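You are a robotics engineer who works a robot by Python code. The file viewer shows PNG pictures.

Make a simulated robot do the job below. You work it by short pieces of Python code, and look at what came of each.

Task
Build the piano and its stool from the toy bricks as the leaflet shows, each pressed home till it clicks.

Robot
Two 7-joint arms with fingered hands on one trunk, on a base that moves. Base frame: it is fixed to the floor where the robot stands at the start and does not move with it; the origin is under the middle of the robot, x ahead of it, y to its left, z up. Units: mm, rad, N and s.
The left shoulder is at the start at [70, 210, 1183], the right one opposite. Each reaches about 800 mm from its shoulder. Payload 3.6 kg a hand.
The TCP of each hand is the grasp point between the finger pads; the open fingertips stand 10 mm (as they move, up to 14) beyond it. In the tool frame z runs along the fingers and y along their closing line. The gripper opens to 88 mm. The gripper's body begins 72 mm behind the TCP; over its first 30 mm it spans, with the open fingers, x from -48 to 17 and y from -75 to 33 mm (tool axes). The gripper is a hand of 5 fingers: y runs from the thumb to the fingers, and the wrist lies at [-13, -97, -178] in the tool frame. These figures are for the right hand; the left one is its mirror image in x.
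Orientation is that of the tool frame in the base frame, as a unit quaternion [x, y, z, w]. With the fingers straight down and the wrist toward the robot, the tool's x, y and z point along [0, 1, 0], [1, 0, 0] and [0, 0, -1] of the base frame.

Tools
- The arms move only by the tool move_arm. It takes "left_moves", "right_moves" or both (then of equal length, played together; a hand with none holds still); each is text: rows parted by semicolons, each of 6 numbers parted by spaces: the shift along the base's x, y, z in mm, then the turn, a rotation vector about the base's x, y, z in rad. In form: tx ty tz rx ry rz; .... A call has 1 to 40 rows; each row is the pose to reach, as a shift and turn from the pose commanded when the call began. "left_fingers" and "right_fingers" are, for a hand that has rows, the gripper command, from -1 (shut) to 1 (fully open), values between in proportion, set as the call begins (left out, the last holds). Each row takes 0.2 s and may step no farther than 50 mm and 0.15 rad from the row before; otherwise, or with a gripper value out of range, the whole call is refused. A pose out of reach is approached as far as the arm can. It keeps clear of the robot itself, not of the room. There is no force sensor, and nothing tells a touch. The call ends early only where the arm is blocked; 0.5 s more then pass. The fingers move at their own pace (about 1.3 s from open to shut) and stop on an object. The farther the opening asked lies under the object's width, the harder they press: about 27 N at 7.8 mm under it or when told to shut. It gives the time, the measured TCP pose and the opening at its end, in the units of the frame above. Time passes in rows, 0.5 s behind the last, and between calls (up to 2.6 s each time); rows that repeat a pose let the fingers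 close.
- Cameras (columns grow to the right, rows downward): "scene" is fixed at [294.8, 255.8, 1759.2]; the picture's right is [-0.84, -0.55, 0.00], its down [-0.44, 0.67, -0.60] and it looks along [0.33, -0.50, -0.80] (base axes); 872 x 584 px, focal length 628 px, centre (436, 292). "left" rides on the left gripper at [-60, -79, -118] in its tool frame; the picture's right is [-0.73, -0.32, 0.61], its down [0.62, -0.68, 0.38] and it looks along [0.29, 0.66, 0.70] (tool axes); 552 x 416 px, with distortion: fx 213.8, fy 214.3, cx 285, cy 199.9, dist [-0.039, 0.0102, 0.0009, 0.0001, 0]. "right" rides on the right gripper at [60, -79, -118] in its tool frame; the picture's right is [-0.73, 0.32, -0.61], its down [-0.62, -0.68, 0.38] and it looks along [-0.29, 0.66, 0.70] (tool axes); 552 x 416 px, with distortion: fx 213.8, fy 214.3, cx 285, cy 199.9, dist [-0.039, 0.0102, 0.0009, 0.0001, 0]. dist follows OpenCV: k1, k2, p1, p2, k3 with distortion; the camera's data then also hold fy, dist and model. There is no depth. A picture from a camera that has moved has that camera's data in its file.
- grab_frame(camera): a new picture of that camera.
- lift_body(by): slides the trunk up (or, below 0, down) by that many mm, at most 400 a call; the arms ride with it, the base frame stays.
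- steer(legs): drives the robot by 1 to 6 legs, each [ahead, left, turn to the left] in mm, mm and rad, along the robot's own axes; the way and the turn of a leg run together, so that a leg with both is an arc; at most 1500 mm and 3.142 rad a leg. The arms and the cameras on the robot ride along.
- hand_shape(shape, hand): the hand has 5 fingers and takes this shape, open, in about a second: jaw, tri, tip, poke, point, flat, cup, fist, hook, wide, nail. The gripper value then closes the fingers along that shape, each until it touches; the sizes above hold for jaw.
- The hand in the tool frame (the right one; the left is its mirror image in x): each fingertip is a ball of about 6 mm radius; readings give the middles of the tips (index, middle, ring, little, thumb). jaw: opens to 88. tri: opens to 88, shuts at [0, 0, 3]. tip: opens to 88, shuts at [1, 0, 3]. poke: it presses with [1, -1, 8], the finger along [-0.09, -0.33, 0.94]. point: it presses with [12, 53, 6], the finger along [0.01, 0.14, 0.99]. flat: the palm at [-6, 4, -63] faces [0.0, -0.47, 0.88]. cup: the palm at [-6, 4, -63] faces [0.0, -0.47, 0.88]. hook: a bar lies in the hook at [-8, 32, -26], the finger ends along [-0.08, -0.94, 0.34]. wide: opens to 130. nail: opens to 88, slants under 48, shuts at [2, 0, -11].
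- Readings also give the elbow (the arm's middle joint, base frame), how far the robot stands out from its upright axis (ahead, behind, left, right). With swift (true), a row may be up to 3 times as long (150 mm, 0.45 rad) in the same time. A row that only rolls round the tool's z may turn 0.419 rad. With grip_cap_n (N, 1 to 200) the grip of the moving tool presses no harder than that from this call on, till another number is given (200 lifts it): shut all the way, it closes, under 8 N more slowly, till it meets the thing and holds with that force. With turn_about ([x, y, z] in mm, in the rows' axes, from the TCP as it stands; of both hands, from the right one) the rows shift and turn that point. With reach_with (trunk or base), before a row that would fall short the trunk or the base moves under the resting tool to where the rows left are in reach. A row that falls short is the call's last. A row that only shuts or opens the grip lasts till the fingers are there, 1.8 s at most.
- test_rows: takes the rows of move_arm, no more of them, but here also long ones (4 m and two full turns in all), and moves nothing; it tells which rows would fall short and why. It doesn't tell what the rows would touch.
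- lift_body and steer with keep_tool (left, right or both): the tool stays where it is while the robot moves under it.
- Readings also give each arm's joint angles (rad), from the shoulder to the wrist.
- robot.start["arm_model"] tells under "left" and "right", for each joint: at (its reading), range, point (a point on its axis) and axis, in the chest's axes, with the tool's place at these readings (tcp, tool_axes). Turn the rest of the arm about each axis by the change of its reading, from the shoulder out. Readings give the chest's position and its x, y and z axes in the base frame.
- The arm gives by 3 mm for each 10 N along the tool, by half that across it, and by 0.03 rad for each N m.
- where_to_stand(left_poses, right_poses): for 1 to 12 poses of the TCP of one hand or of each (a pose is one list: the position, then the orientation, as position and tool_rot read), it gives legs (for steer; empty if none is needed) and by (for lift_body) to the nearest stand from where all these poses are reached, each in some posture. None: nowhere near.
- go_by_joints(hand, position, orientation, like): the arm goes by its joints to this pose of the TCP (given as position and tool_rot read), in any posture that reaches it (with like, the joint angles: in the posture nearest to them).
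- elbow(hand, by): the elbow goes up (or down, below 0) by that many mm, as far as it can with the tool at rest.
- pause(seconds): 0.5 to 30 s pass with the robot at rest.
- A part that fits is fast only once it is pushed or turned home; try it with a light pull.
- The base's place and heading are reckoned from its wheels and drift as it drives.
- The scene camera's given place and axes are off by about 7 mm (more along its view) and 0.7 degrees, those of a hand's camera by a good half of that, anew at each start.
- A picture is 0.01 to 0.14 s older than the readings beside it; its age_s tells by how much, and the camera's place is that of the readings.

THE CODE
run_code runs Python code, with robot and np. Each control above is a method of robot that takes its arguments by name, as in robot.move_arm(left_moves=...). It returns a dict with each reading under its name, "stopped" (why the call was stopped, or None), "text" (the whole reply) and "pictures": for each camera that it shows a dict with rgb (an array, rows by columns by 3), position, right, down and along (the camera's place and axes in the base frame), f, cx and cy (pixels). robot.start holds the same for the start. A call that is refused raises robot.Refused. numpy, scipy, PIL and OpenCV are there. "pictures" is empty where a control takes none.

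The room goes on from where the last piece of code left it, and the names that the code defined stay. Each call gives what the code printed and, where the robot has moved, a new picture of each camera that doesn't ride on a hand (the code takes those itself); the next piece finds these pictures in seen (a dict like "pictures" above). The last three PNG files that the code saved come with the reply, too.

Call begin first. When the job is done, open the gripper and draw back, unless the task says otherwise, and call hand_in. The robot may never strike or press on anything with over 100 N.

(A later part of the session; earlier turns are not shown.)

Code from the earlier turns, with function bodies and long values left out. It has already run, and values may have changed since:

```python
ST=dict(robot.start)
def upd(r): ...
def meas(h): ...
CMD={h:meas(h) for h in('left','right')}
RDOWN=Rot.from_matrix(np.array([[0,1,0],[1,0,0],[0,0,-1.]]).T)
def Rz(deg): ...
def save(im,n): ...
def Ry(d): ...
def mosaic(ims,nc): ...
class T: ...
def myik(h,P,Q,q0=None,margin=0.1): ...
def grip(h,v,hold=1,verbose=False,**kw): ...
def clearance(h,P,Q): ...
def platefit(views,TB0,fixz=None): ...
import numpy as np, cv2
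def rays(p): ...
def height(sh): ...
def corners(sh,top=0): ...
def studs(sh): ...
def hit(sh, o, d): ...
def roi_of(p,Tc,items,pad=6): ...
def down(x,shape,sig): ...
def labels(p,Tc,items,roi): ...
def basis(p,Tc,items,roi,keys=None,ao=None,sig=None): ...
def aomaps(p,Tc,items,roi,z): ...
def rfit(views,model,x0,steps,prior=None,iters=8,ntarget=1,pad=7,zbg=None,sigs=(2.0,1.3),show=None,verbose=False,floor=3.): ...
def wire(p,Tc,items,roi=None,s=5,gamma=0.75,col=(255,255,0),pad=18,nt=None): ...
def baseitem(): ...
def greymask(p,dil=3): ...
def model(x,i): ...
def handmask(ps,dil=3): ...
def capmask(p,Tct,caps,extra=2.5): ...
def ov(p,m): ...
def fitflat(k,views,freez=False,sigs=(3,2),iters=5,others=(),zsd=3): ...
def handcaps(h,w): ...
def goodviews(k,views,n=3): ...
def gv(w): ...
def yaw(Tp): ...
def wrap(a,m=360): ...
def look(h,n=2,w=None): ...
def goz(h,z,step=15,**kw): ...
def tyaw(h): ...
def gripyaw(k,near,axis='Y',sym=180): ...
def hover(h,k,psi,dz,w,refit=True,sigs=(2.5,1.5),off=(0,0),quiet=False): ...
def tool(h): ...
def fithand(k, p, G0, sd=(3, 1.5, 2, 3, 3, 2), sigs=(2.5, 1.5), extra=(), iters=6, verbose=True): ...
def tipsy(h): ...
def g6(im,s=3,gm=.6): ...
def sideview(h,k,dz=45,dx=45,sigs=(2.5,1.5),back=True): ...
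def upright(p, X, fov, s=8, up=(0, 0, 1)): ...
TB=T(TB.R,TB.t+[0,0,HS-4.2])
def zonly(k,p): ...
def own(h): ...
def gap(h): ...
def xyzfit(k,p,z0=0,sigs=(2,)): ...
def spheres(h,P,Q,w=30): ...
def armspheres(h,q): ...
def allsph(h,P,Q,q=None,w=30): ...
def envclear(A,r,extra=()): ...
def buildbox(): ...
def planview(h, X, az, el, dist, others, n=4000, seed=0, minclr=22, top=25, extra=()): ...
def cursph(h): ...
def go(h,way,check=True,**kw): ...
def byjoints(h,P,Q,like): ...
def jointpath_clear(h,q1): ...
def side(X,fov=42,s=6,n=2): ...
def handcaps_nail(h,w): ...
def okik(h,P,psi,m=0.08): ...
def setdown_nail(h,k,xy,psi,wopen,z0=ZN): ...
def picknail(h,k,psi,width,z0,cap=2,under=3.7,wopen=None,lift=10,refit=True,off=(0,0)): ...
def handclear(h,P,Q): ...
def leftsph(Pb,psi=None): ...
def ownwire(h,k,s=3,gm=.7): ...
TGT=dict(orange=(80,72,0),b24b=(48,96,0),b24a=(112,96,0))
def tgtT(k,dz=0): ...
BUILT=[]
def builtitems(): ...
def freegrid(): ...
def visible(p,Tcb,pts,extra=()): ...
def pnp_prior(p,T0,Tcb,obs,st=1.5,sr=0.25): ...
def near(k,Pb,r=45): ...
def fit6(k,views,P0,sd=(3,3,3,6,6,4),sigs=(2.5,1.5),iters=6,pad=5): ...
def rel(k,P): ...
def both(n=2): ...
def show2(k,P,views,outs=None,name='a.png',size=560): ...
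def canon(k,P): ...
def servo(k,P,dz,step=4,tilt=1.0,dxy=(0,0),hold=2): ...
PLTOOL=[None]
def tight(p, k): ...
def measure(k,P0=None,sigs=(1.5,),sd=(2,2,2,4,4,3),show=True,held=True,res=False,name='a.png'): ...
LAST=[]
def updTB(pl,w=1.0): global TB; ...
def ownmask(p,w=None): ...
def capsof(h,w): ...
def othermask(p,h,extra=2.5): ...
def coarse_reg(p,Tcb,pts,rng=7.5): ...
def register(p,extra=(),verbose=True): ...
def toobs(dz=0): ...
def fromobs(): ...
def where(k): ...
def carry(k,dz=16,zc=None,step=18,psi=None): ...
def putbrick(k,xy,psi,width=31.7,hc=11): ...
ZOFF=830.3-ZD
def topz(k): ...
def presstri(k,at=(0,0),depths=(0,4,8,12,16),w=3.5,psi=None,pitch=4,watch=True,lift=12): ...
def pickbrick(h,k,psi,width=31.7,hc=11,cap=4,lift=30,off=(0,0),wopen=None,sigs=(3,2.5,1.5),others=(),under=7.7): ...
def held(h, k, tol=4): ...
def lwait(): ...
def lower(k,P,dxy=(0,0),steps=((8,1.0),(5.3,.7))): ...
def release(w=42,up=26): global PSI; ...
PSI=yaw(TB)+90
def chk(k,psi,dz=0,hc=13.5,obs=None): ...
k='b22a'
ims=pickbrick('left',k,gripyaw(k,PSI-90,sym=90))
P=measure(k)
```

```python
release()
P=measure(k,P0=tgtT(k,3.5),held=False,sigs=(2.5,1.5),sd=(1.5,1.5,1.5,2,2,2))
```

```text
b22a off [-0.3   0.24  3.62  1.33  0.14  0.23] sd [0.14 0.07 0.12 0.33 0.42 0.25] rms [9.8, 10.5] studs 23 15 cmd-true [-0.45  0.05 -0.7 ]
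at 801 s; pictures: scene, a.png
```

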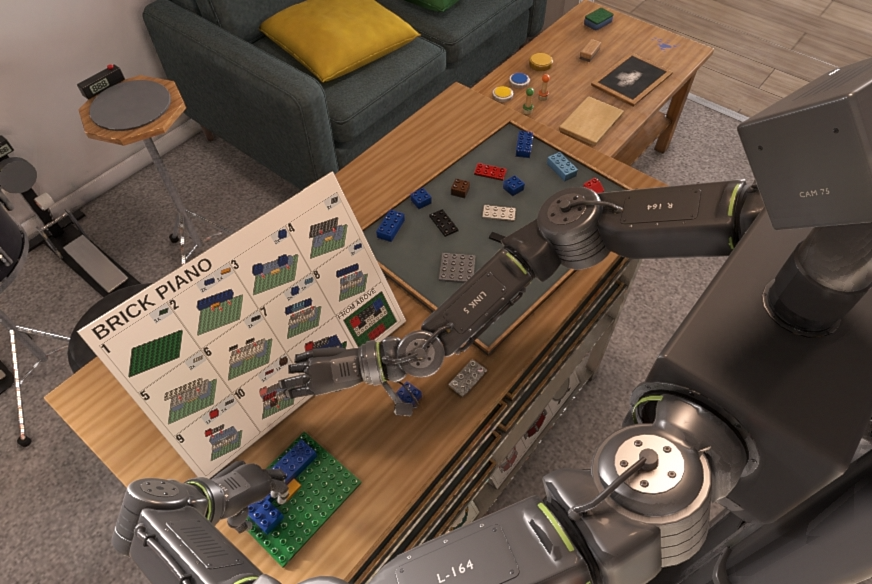

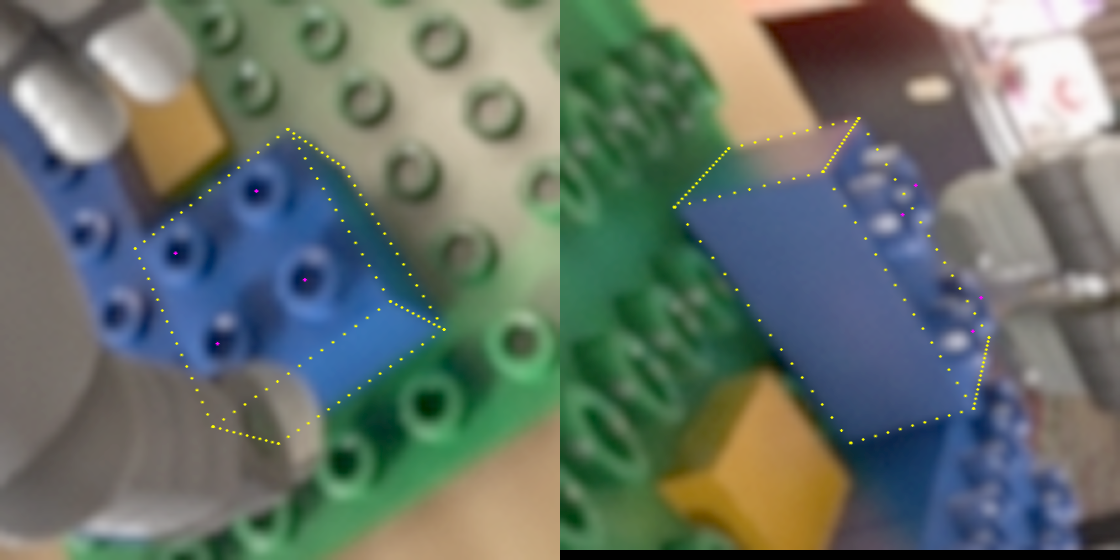

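```python
def finish(k,psi=None,depths=(1,3,6,9,12),w=1.5,spots=((0,0),),side=(0,0,14),pitch=4):
    ims=[]
    for at in spots: ims+=presstri(k,at=at,depths=depths,w=w,psi=psi,pitch=pitch)
    if ims: save(mosaic(ims,min(len(ims),4) if len(ims)>6 else 3),'e.png')
    go('left',[(CMD['left'][0]+CMD['left'][1].apply([25,0,0])*[1,1,0]+side,None)],hold=1,verbose=False)
    return measure(k,P0=tgtT(k,1.0),held=False,sigs=(2.5,1.5),sd=(1.5,1.5,2,2,2,2))
P=finish(k,psi=PSI-90,depths=(1,3,5,8,11))
```

```text
b22a (0, 0) d1: z+1.4 F8 | d3: z+0.4 F11 | d5: z+0.3 F18 | d8: z-1.2 F23 | d11: z-1.4 F32 | w 3.1 idx [-6.8  7.3  2.7] mid [7. 7. 3.] th [-0.4 -6.6  2.6]
b22a off [-0.15  0.02  0.04  0.52  0.27  0.08] sd [0.11 0.08 0.12 0.35 0.39 0.24] rms [8.8, 9.7] studs 32 15 cmd-true [ 0.62  0.18 -1.29]
at 813 s; pictures: scene, e.png, a.png
```

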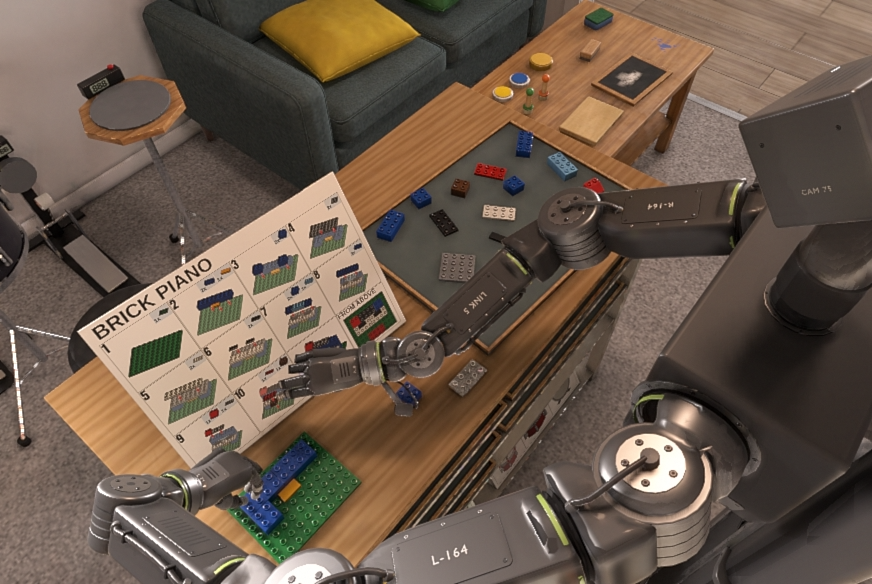

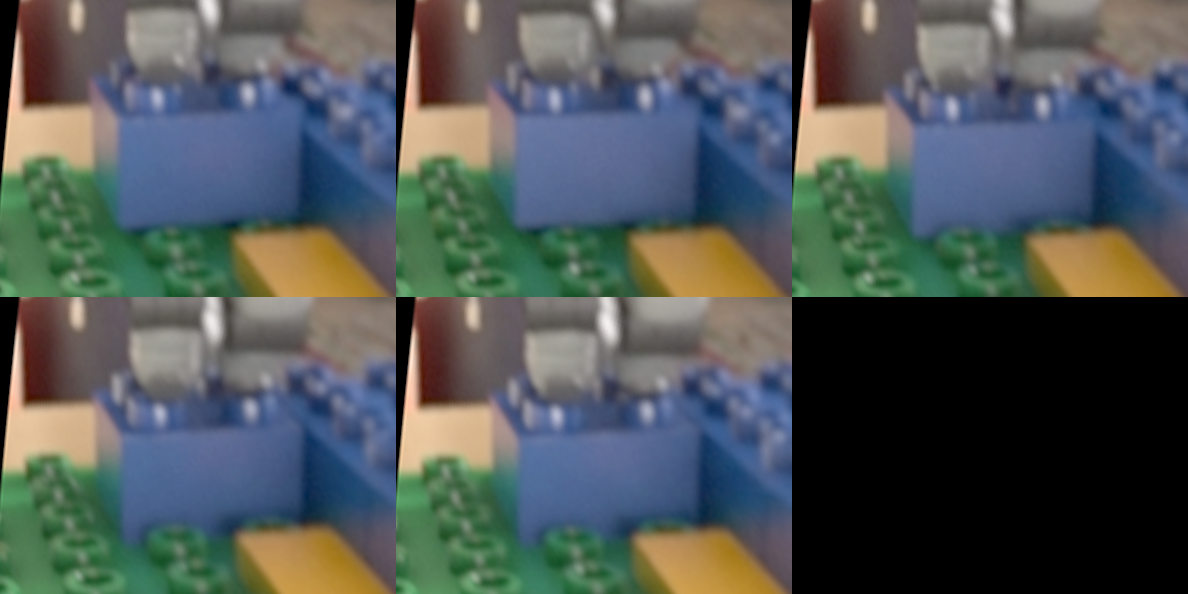

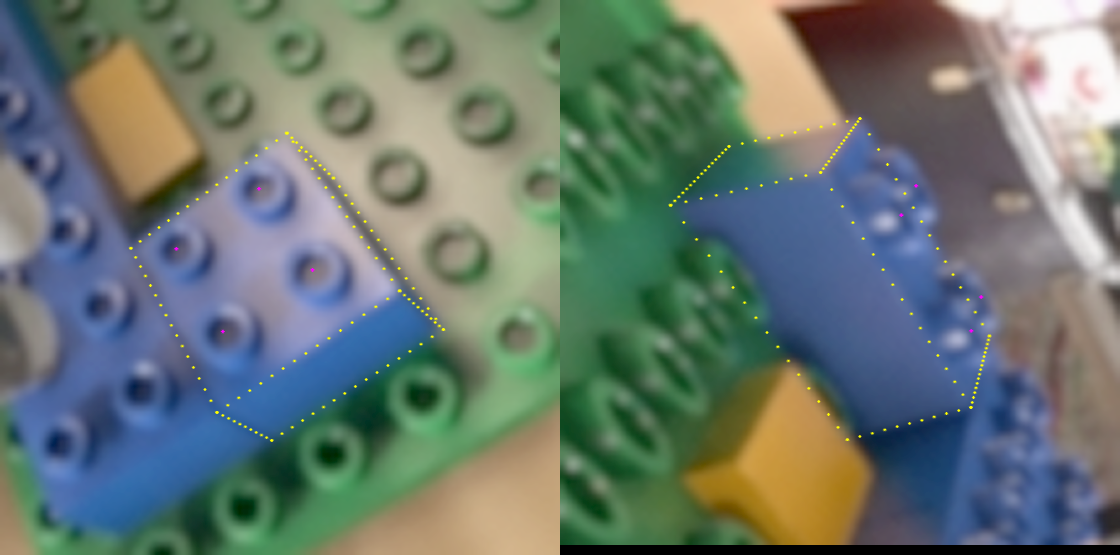

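```python
BUILT.append('b22a'); updTB(LAST[0]); PSI=yaw(TB)+90; print(TB)
lwait(); fromobs()
k='b22b'
ims=pickbrick('left',k,gripyaw(k,PSI-90,sym=90))
save(mosaic(ims,2),'e.png')
carry(k,dz=14,psi=PSI-90); toobs(0)
P=measure(k,sigs=(2.5,1.5))
print(gap('left'))
```

```text
T(t=[596.56 209.47 828.2 ], ypr=[-96.69   0.     0.  ])
b22b T(t=[ 600.57 -103.37  821.8 ], ypr=[-5.01  0.    0.  ]) d [0.57 1.63 1.34] sd [0.11 0.11 0.45] rms [12.8]
b22b gap 28.4 w 28.2
b22b off [-0.78  1.9  15.89  9.72  0.98  2.1 ] sd [0.29 0.12 0.16 0.45 0.7  0.36] rms [9.4, 9.2] studs 18 10 cmd-true [ 0.12 -0.16 -1.74]
27.2
at 838 s; pictures: scene, e.png, a.png
```

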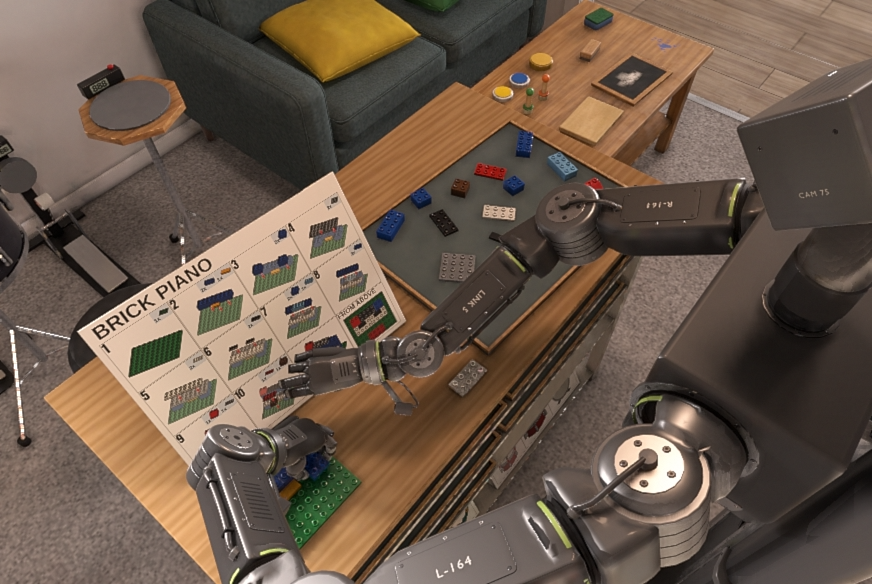

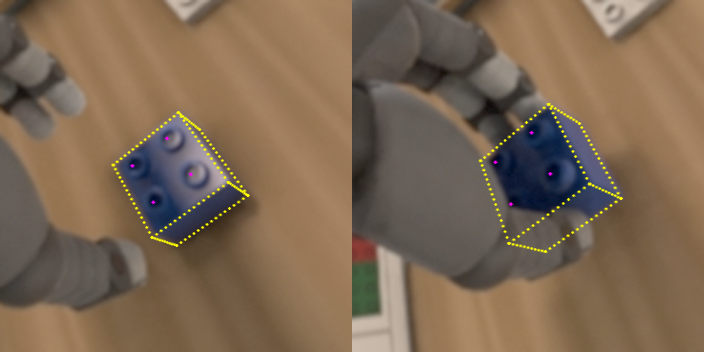

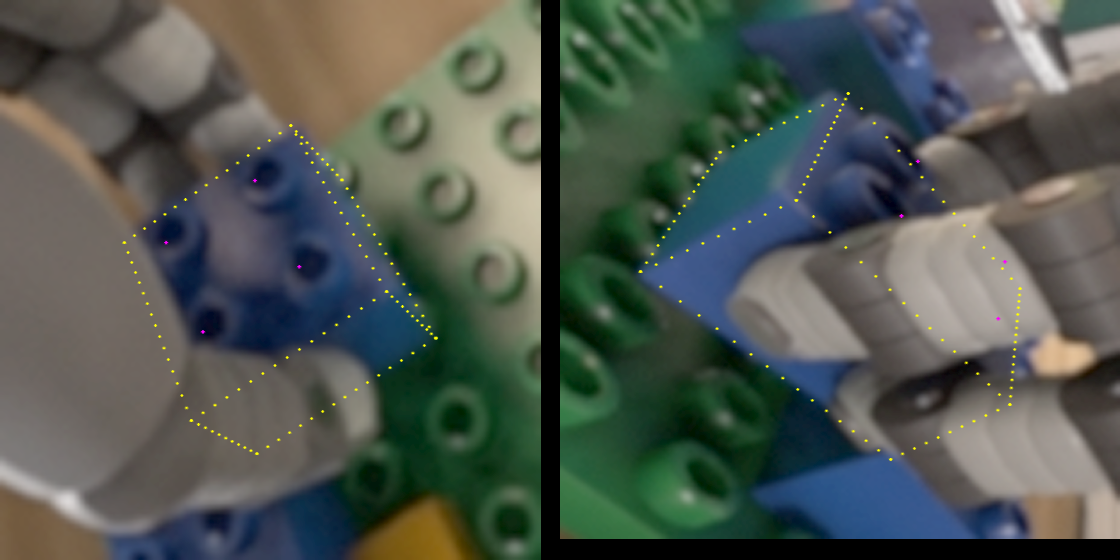

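```python
go('left',[(CMD['left'][0]+TB.q.apply([0,-3,0.5]),None)],hold=2,verbose=False)
P=measure(k,sigs=(2.5,1.5)); print(gap('left'))
```

```text
b22b off [-0.17 -0.96 15.95 10.68 -0.53  0.82] sd [0.19 0.05 0.11 0.23 0.36 0.15] rms [10.4, 8.1] studs 19 9 cmd-true [-0.06 -0.82 -1.  ]
27.2
at 839 s; pictures: scene, a.png
```

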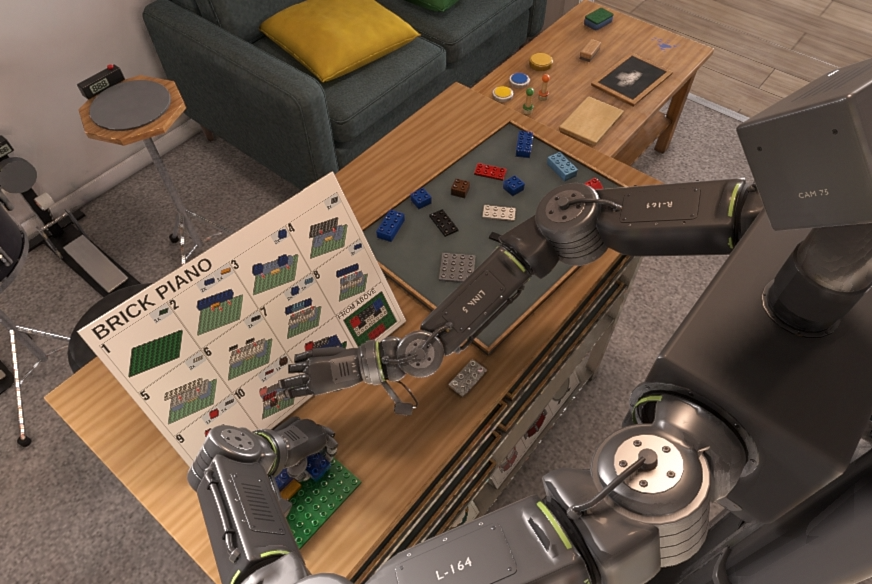

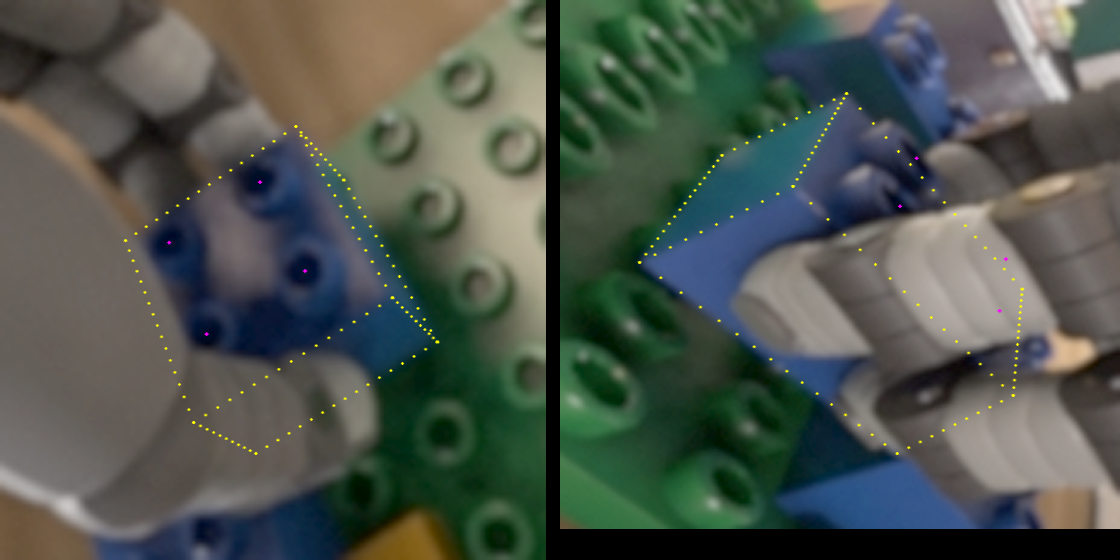

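```python
Pc=canon(k,P); D=T(t=tgtT(k,13).t+[0,-1.2,0])*Pc.inv(); Tn=TB*D*TB.inv()*tool('left')
print(clearance('left',Tn.t,Tn.q),handclear('left',Tn.t,Tn.q),myik('left',Tn.t,Tn.q))
if clearance('left',Tn.t,Tn.q)[0]>20:
    servo(k,P,13,dxy=(0,-1.2)); P=measure(k,sigs=(2.5,1.5)); print(gap('left'))
```

```text
(57, 21) 10 [ 1.27  1.   -1.71  1.24  2.25 -1.25 -1.55]
b22b off [-0.09 -1.01 13.46 -0.35  1.73 -0.05] sd [0.15 0.06 0.08 0.28 0.37 0.19] rms [17.2, 8.5] studs 21 9 cmd-true [-0.74 -0.63 -1.62]
26.9
at 841 s; pictures: scene, a.png
```

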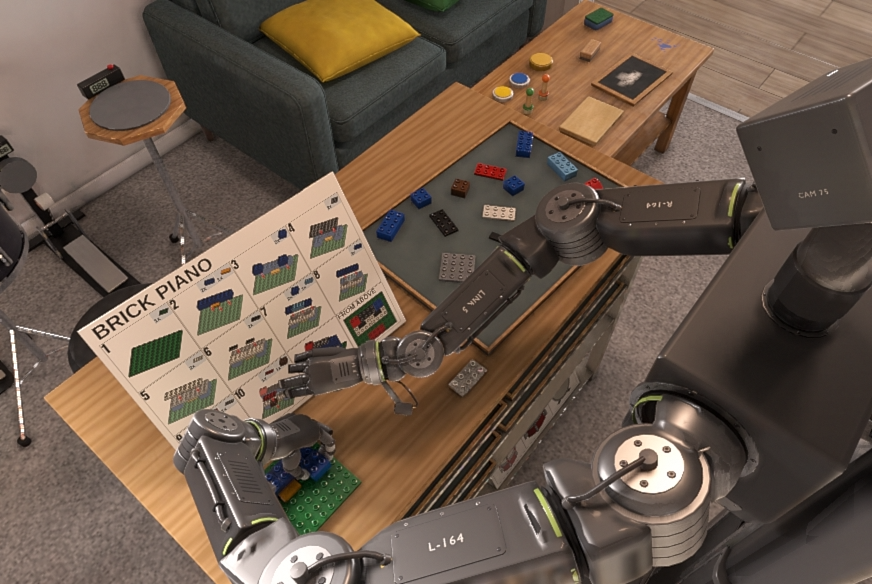

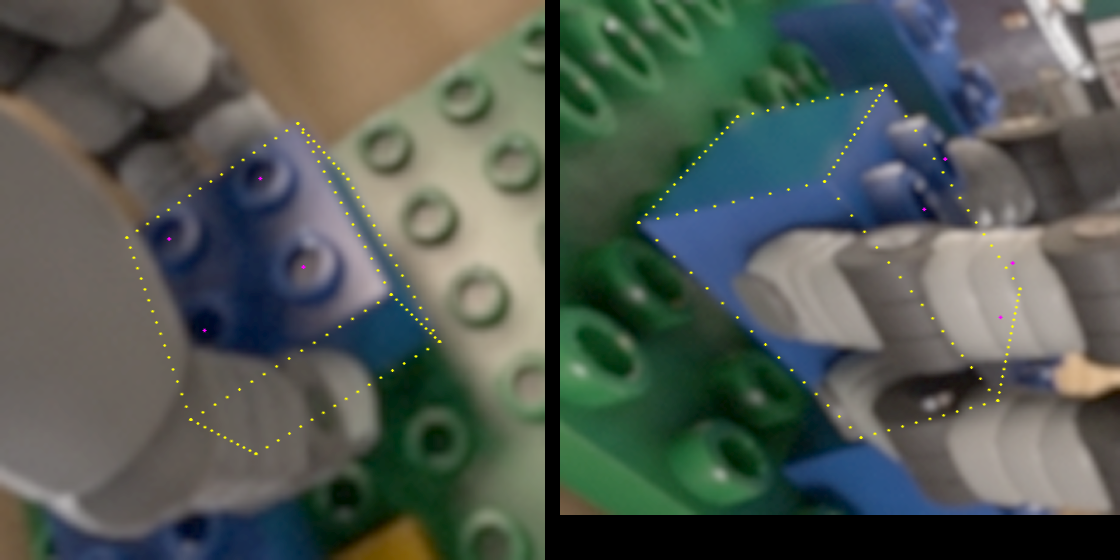

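```python
P=lower(k,P,dxy=(0,-0.4),steps=((8.5,0.7),(5.5,.5)))
servo(k,P,2.6,tilt=0.3,step=1.5,dxy=(0,-0.15)); P=measure(k)
```

```text
b22b off [ 0.04 -0.57  8.09  0.64  0.74 -0.68] sd [0.14 0.06 0.09 0.27 0.29 0.18] rms [17.5, 9.2] studs 20 7 cmd-true [-0.36 -0.46 -0.8 ]
b22b off [-0.64 -0.07  5.9   0.66  1.18  0.05] sd [0.14 0.05 0.08 0.26 0.31 0.18] rms [19.2, 9.0] studs 19 7 cmd-true [-0.03 -0.79 -1.2 ]
b22b off [ 0.35 -0.47  3.88 -0.02  1.57 -0.06] sd [0.14 0.06 0.09 0.31 0.32 0.2 ] rms [17.2, 10.7] studs 19 6 cmd-true [-0.66 -0.58 -1.99]
at 843 s; pictures: scene, a.png
```

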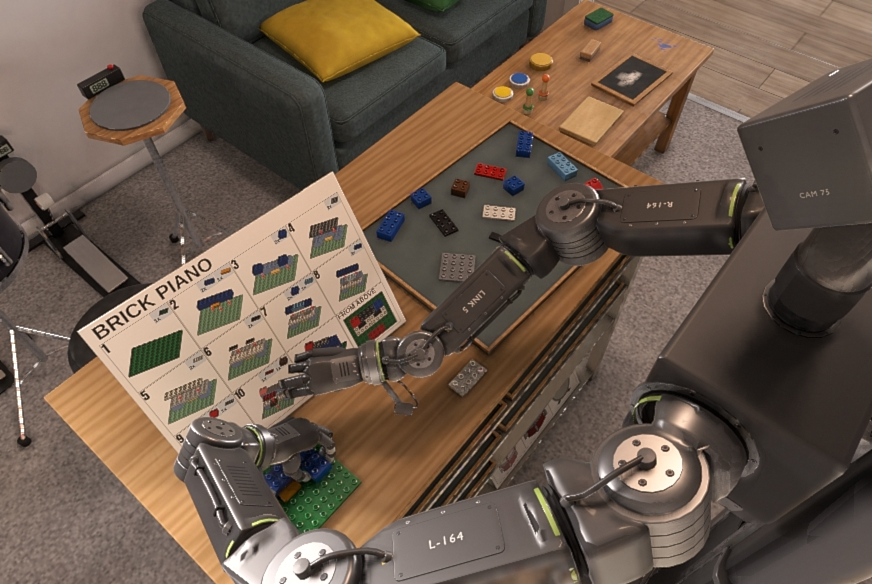

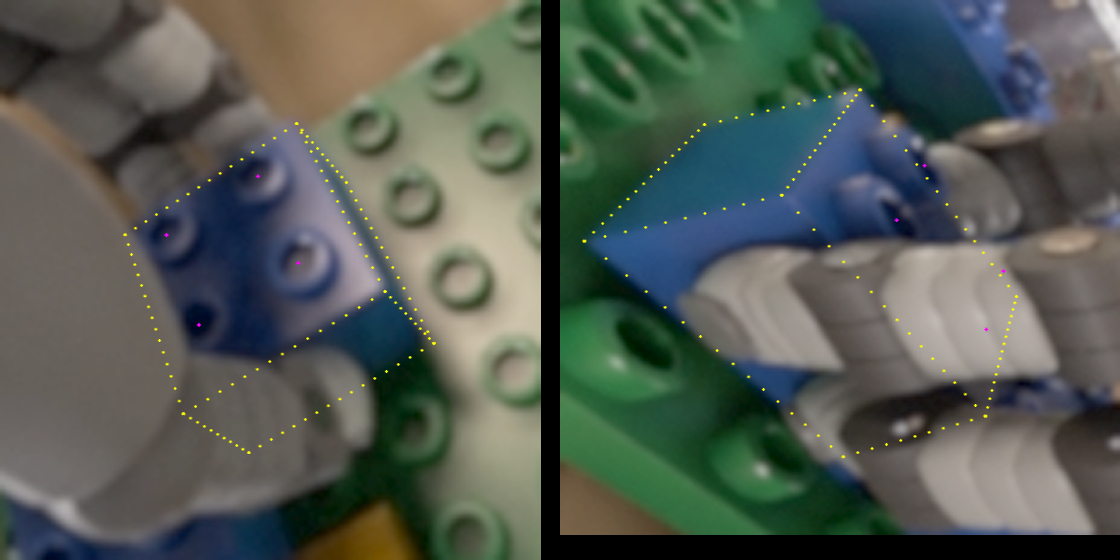

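```python
release()
P=measure(k,P0=tgtT(k,3.5),held=False,sigs=(2.5,1.5),sd=(1.5,1.5,1.5,2,2,2))
```

```text
b22b off [ 1.23 -0.65  4.35  0.32  0.12 -0.09] sd [0.12 0.05 0.08 0.18 0.19 0.16] rms [14.8, 7.6] studs 21 8 cmd-true [-0.29  0.57 -0.53]
at 847 s; pictures: scene, a.png
```

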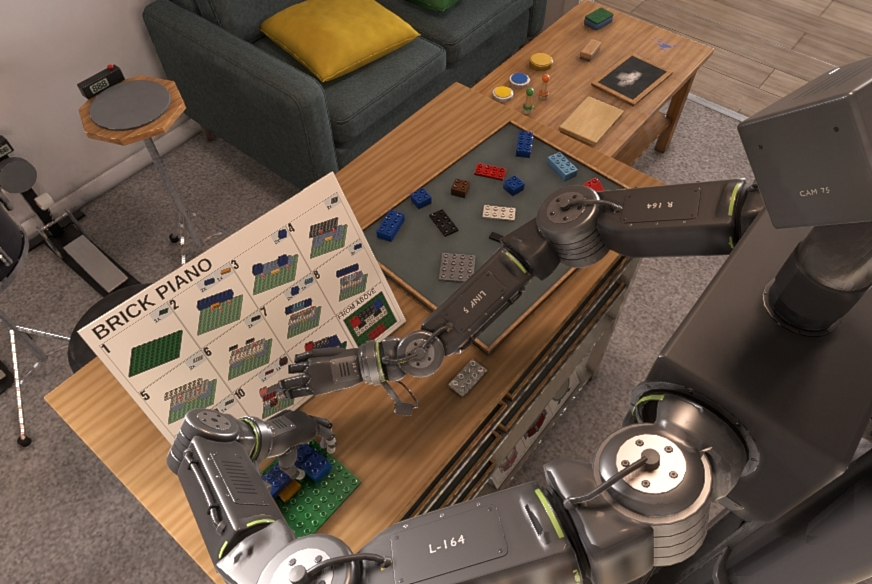

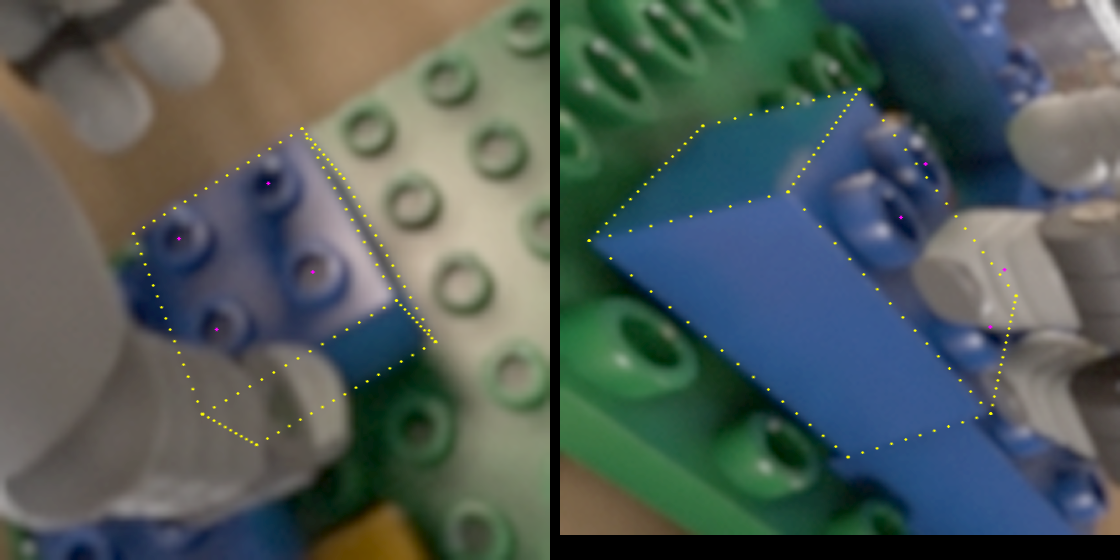

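```python
def slide(k,dxy,psi=None,at=(0,0),zrest=4.5,pre=1.6,w=1.5,pitch=4,lift=10):
    c=TB(np.array(TGT[k],float)+[at[0],at[1],0]); zt=topz(k)+ZOFF; psi=PSI if psi is None else psi
    Q=Rz(psi)*Ry(-pitch)*RDOWN; xy=(c-Q.apply([0,0,8]))[:2]; zc=max(CMD['left'][0][2],zt+zrest+7)
    go('left',[(np.r_[CMD['left'][0][:2],zc],None),(np.r_[xy,zc],Q)],fingers=gv(w),hold=3,step=15,verbose=False,grip_cap_n=200)
    go('left',[(np.r_[xy,zt+zrest+2],Q)],step=6,verbose=False); e0=meas('left')[0][2]-CMD['left'][0][2]
    z=zt+zrest-pre
    for i in range(4):
        goz('left',z,step=2,hold=1,verbose=False); e=meas('left')[0][2]-CMD['left'][0][2]-e0; print(f'  z{z-zt:+.1f} err {e:.1f}')
        if e>0.55: break
        z-=0.8
    go('left',[(CMD['left'][0]+TB.q.apply([dxy[0],dxy[1],-0.3]),None)],step=0.8,hold=1,verbose=False); print('  after slide err',round(meas('left')[0][2]-CMD['left'][0][2]-e0,1))
    goz('left',zt+zrest+lift,step=4,hold=1,verbose=False)
slide(k,(-1.5,0.8),psi=PSI-90)
P=measure(k,P0=tgtT(k,3.8),held=False,sigs=(2.5,1.5),sd=(1.5,1.5,1.5,2,2,2))
```

```text
z+2.9 err 0.3
  z+2.1 err 0.9
  after slide err 0.8
b22b off [ 1.21 -0.59  4.34  0.37 -0.32 -0.32] sd [0.11 0.05 0.08 0.15 0.19 0.14] rms [8.2, 10.1] studs 17 8 cmd-true [-0.16  0.57 -0.54]
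at 853 s; pictures: scene, a.png
```

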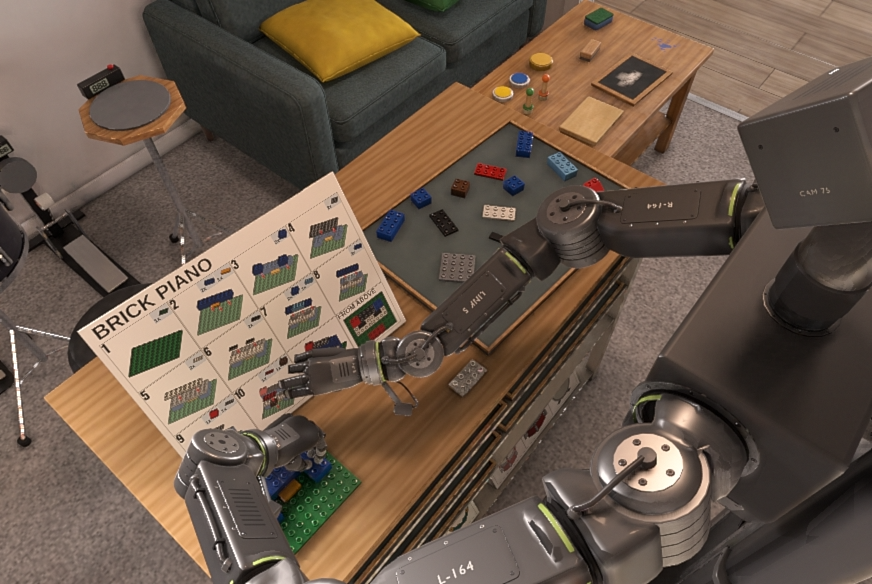

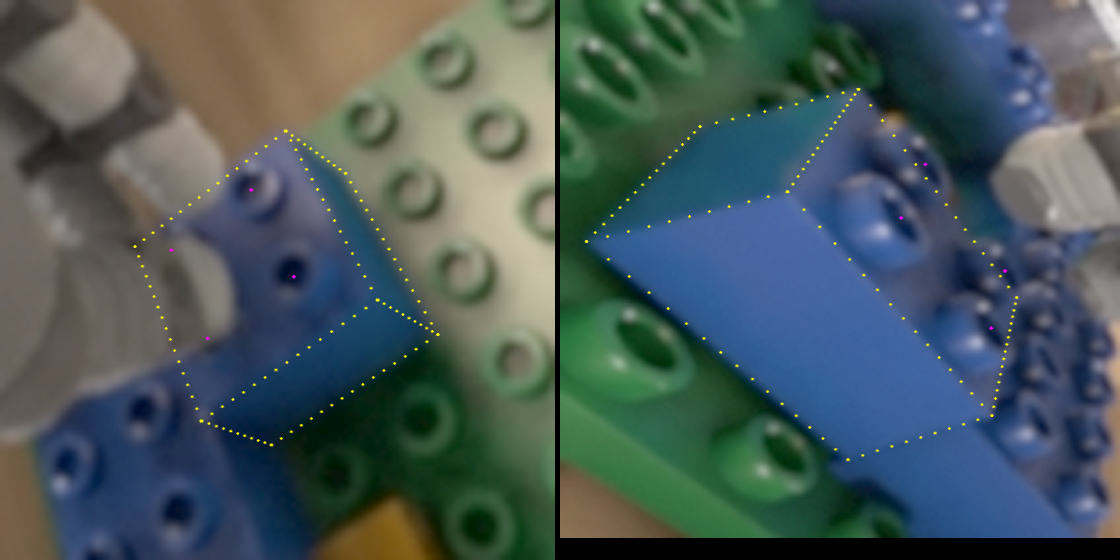

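```python
def tbpose(X,Y,Z,psi): return TB(np.array([X,Y,Z],float)),Rz(psi)*RDOWN
grip('left',gv(44),hold=3,grip_cap_n=4)
Pq=tbpose(128+0.5,63.5,45,PSI-90); go('left',[Pq],verbose=False)
Pq=tbpose(128+0.5,63.5,4.5+12.5,PSI-90); go('left',[Pq],step=6,hold=1,verbose=False)
print(tipsy('left'))
P=measure(k,P0=P,held=False,sigs=(1.5,),sd=(1.5,1.5,1.5,1,1,2))
t=np.array(ST['left_fingertips']); print('tips in TB',PLTOOL[0](t[[0,1,4]]))
```

```text
w 43.2 idx [-7.8 27.8  3.3] mid [ 6.9 28.1  2.2] th [  0.  -29.5   1.5]
b22b off [ 1.6  -0.67  4.55  0.26  0.26 -0.03] sd [0.16 0.06 0.11 0.32 0.37 0.2 ] rms [6.2, 11.5] studs 16 6 cmd-true [-0.15  0.42 -1.68]
tips in TB [[156.44  55.26  15.35]
 [156.75  69.95  16.5 ]
 [ 99.15  63.11  17.18]]
at 857 s; pictures: scene, a.png
```

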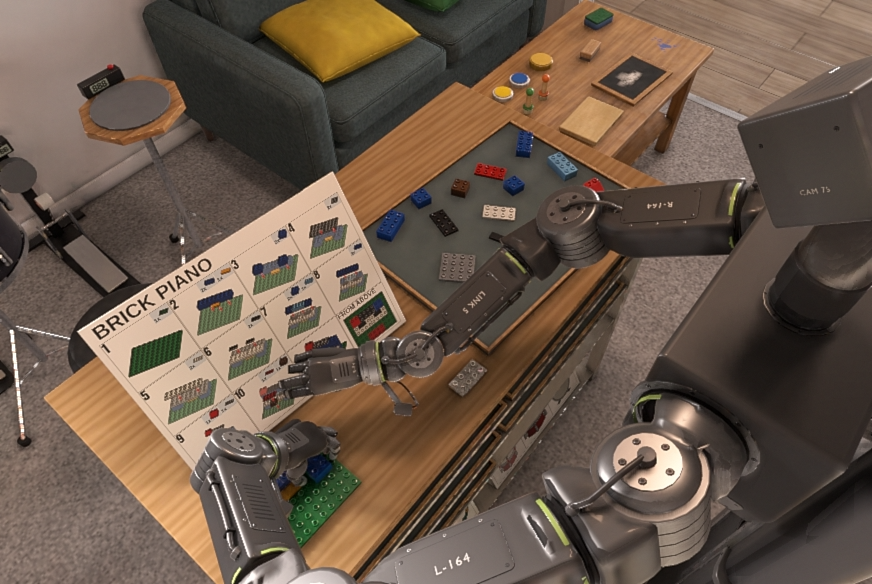

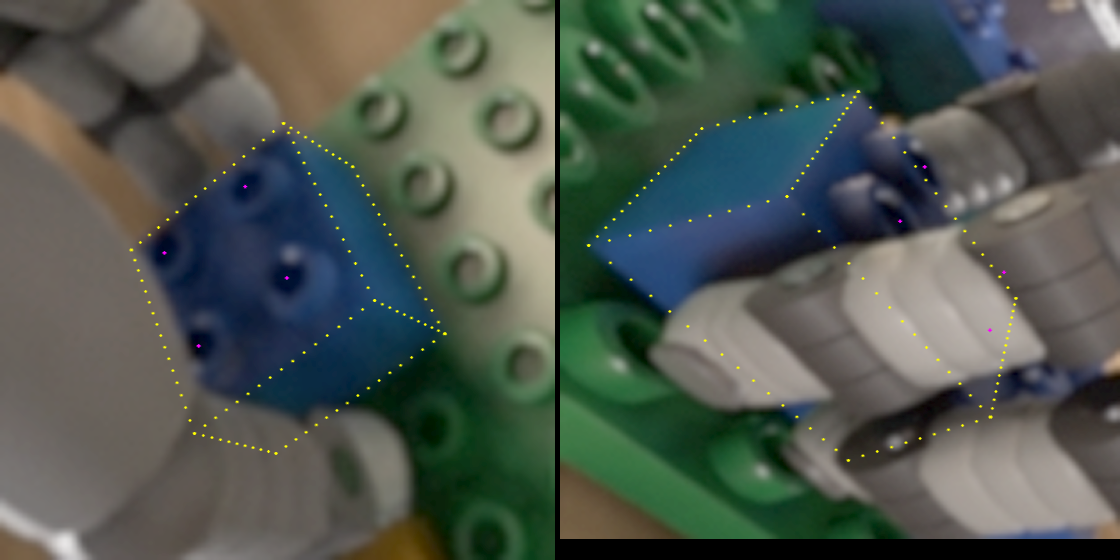

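```python
for d in ((-4.5,0),(-0.8,0.3),(-0.6,0.3),(-0.5,0.3),(-0.5,0.3)):
    go('left',[(CMD['left'][0]+TB.q.apply([d[0],d[1],0]),None)],step=1.5,hold=1,verbose=False)
    P=measure(k,P0=P,held=False,sigs=(1.5,),sd=(1.5,1.5,1.5,1,1,2),show=False); e=rel(k,P)
    t=np.array(ST['left_fingertips']); print('   finger face',PLTOOL[0](t[[0,1]])[:,0]-6.3-143.85)
    if e[2]<3.9 or e[0]<0.2: break
show2(k,P,LAST)
```

```text
b22b off [ 1.31 -0.59  4.46  0.46  0.53 -0.06] sd [0.14 0.06 0.1  0.31 0.34 0.19] rms [5.1, 7.4] studs 16 6 cmd-true [-0.56 -0.28 -1.39]
   finger face [2.21 2.5 ]
b22b off [ 1.27 -0.72  4.35 -0.12  0.76 -0.09] sd [0.14 0.06 0.1  0.31 0.37 0.2 ] rms [4.8, 9.9] studs 16 6 cmd-true [-0.14  0.13 -1.48]
   finger face [1.01 1.28]
b22b off [ 1.04 -0.71  4.56  0.19  0.64  0.71] sd [0.13 0.06 0.09 0.28 0.34 0.19] rms [4.9, 9.9] studs 16 8 cmd-true [-0.03 -0.02 -1.19]
   finger face [0.3  0.58]
b22b off [ 0.94 -0.64  4.54  0.19  0.51  1.24] sd [0.13 0.06 0.09 0.28 0.33 0.19] rms [5.0, 8.5] studs 17 7 cmd-true [-0.24  0.01 -1.24]
   finger face [-0.    0.29]
b22b off [ 0.43 -0.41  4.64  0.21  0.64  1.42] sd [0.13 0.06 0.09 0.28 0.31 0.18] rms [4.5, 9.0] studs 17 9 cmd-true [-0.4  -0.04 -1.18]
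   finger face [-0.34 -0.05]
at 860 s; pictures: scene, a.png
```

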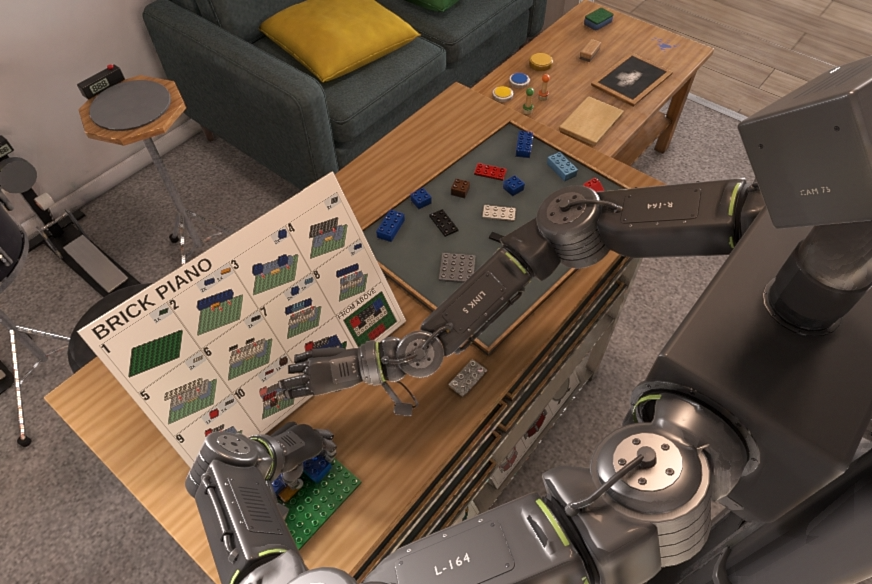

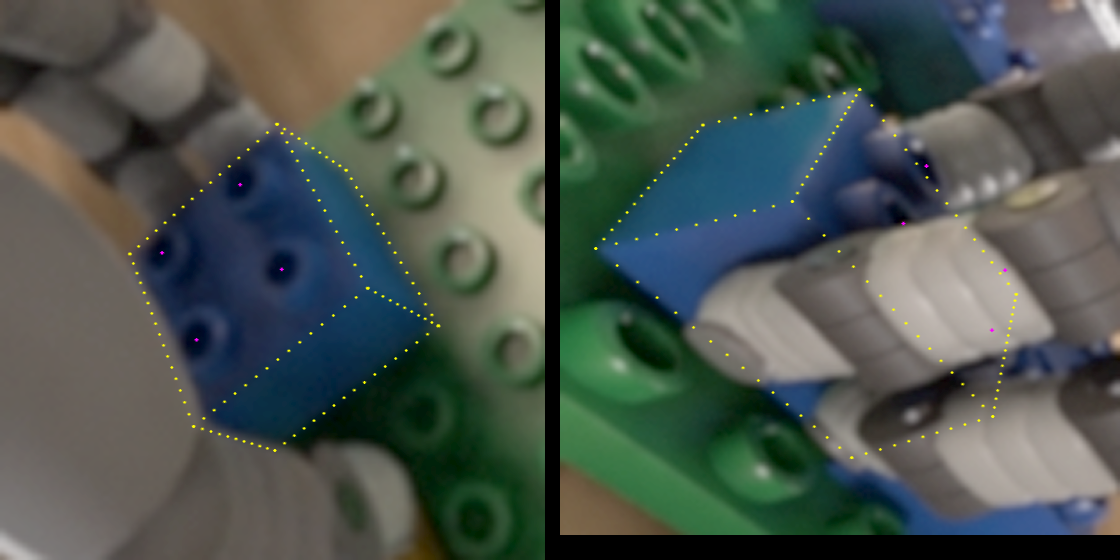

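```python
go('left',[(CMD['left'][0]+TB.q.apply([-0.4,0.3,-0.3]),Rz(-1.5)*CMD['left'][1])],step=1.5,hold=1,verbose=False)
go('left',[(CMD['left'][0]+TB.q.apply([6,0,0]),None)],step=3,hold=1,verbose=False)
goz('left',CMD['left'][0][2]+26,step=8,hold=1,verbose=False)
P=measure(k,P0=P,held=False,sigs=(1.5,),sd=(1.5,1.5,1.5,1,1,2))
```

```text
b22b off [-0.22 -0.15  4.31  0.39  1.41 -0.12] sd [0.09 0.05 0.06 0.16 0.18 0.14] rms [5.1, 8.2] studs 19 8 cmd-true [-0.35  0.14 -1.55]
at 862 s; pictures: scene, a.png
```

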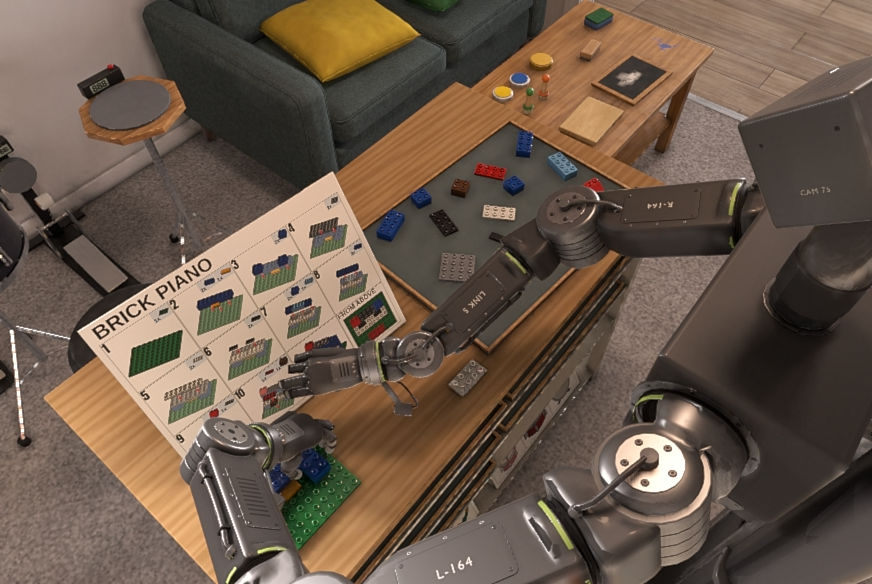

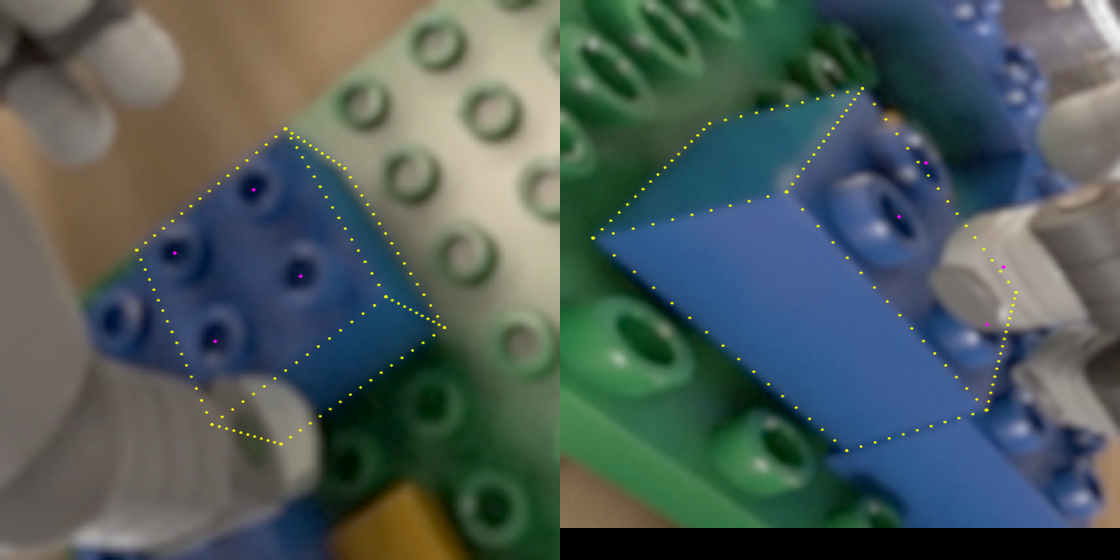

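```python
updTB(LAST[0]); PSI=yaw(TB)+90
P=finish(k,psi=PSI-90,depths=(-1,1,3,5,8,11))
```

```text
b22b (0, 0) d-1: z+2.5 F5 | d1: z+2.1 F10 | d3: z+0.6 F12 | d5: z-1.6 F11 | d8: z-1.8 F21 | d11: z-1.4 F32 | w 1.6 idx [-6.8  8.3  3.9] mid [7.2 7.  2.9] th [ 0.3 -6.5  1.9]
b22b off [-0.42  0.15  0.11  0.65  0.44 -0.23] sd [0.08 0.05 0.05 0.22 0.21 0.17] rms [12.1, 9.8] studs 19 7 cmd-true [ 1.15  0.28 -0.34]
at 874 s; pictures: scene, e.png, a.png
```

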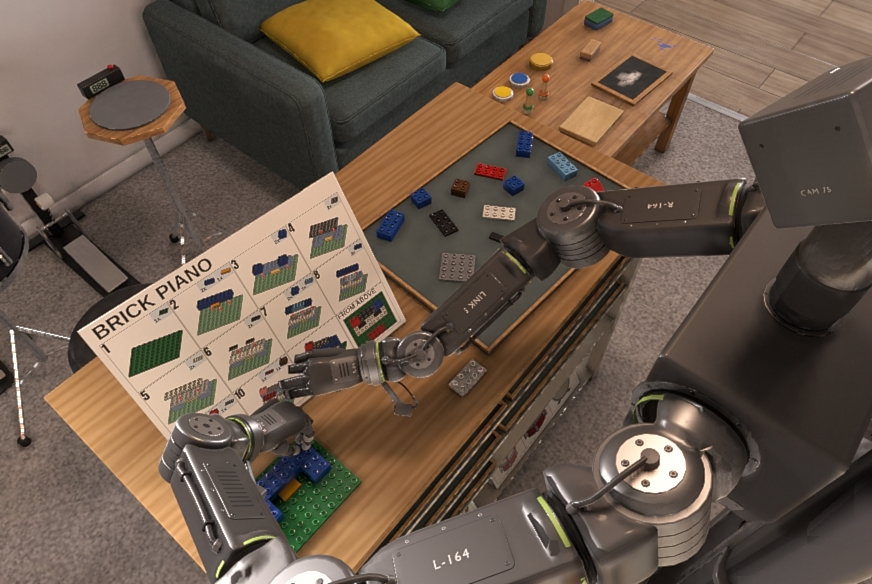

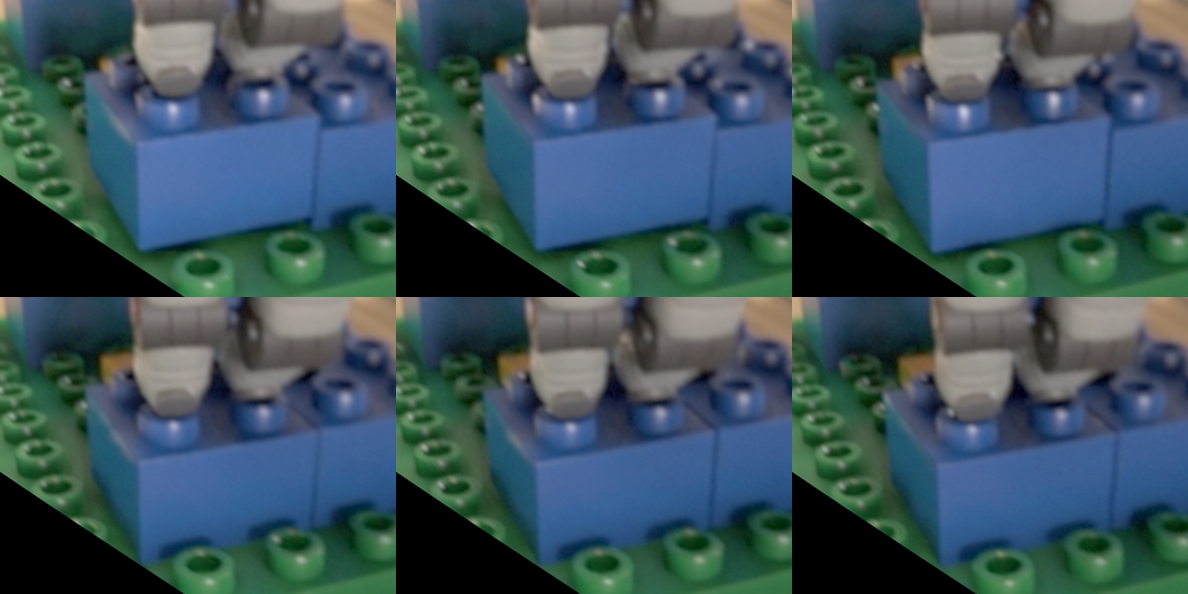

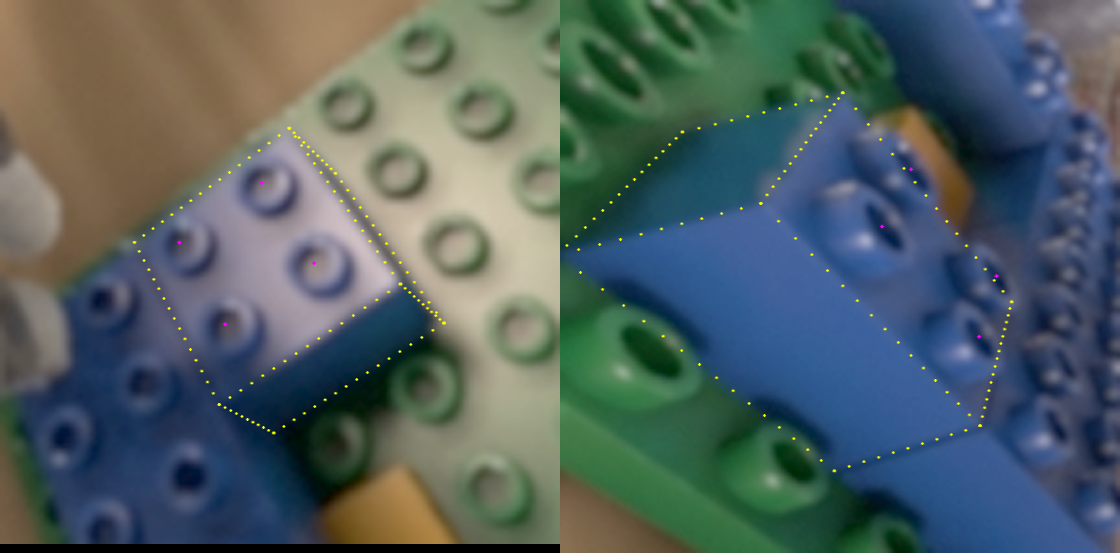

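```python
BUILT.append('b22b'); updTB(LAST[0]); PSI=yaw(TB)+90; print(TB)
lwait(); fromobs()
upd(robot.hand_shape(shape='nail',hand='right'))
for w in(75,68,64,60,56,48,28):
    grip('right',gv(w),hold=3,grip_cap_n=3); print(w,tipsy('right'))
grip('right',gv(76),hold=3)
```

```text
T(t=[596.03 208.95 828.2 ], ypr=[-96.57   0.     0.  ])
75 w 75.5 idx [ 0.1 43.6  3.2] mid [ -6.9  -3.4 -38.8] th [  0.  -44.1   2.9]
68 w 68.8 idx [ 0.7 40.   0.9] mid [ -6.9  -3.4 -38.8] th [  0.3 -41.    1.1]
64 w 64.7 idx [ 0.2 38.5 -1.5] mid [ -6.9  -3.4 -38.8] th [  0.4 -39.3  -2. ]
60 w 63.9 idx [-0.5 34.  -1.4] mid [ -7.4  -3.  -44.9] th [  0.2 -33.   -1.6]
56 w 56.6 idx [-0.2 32.9 -6.1] mid [ -6.9  -3.1 -40. ] th [ -0.5 -34.7  -5.5]
48 w 48.6 idx [  0.2  30.2 -10.8] mid [ -7.   -2.9 -39.2] th [  1.  -31.   -9.8]
28 w 27.6 idx [ 0.8 19.8 -9.9] mid [ -7.4  -3.5 -39.7] th [  1.  -21.5 -10.7]
at 893 s; pictures: scene
```

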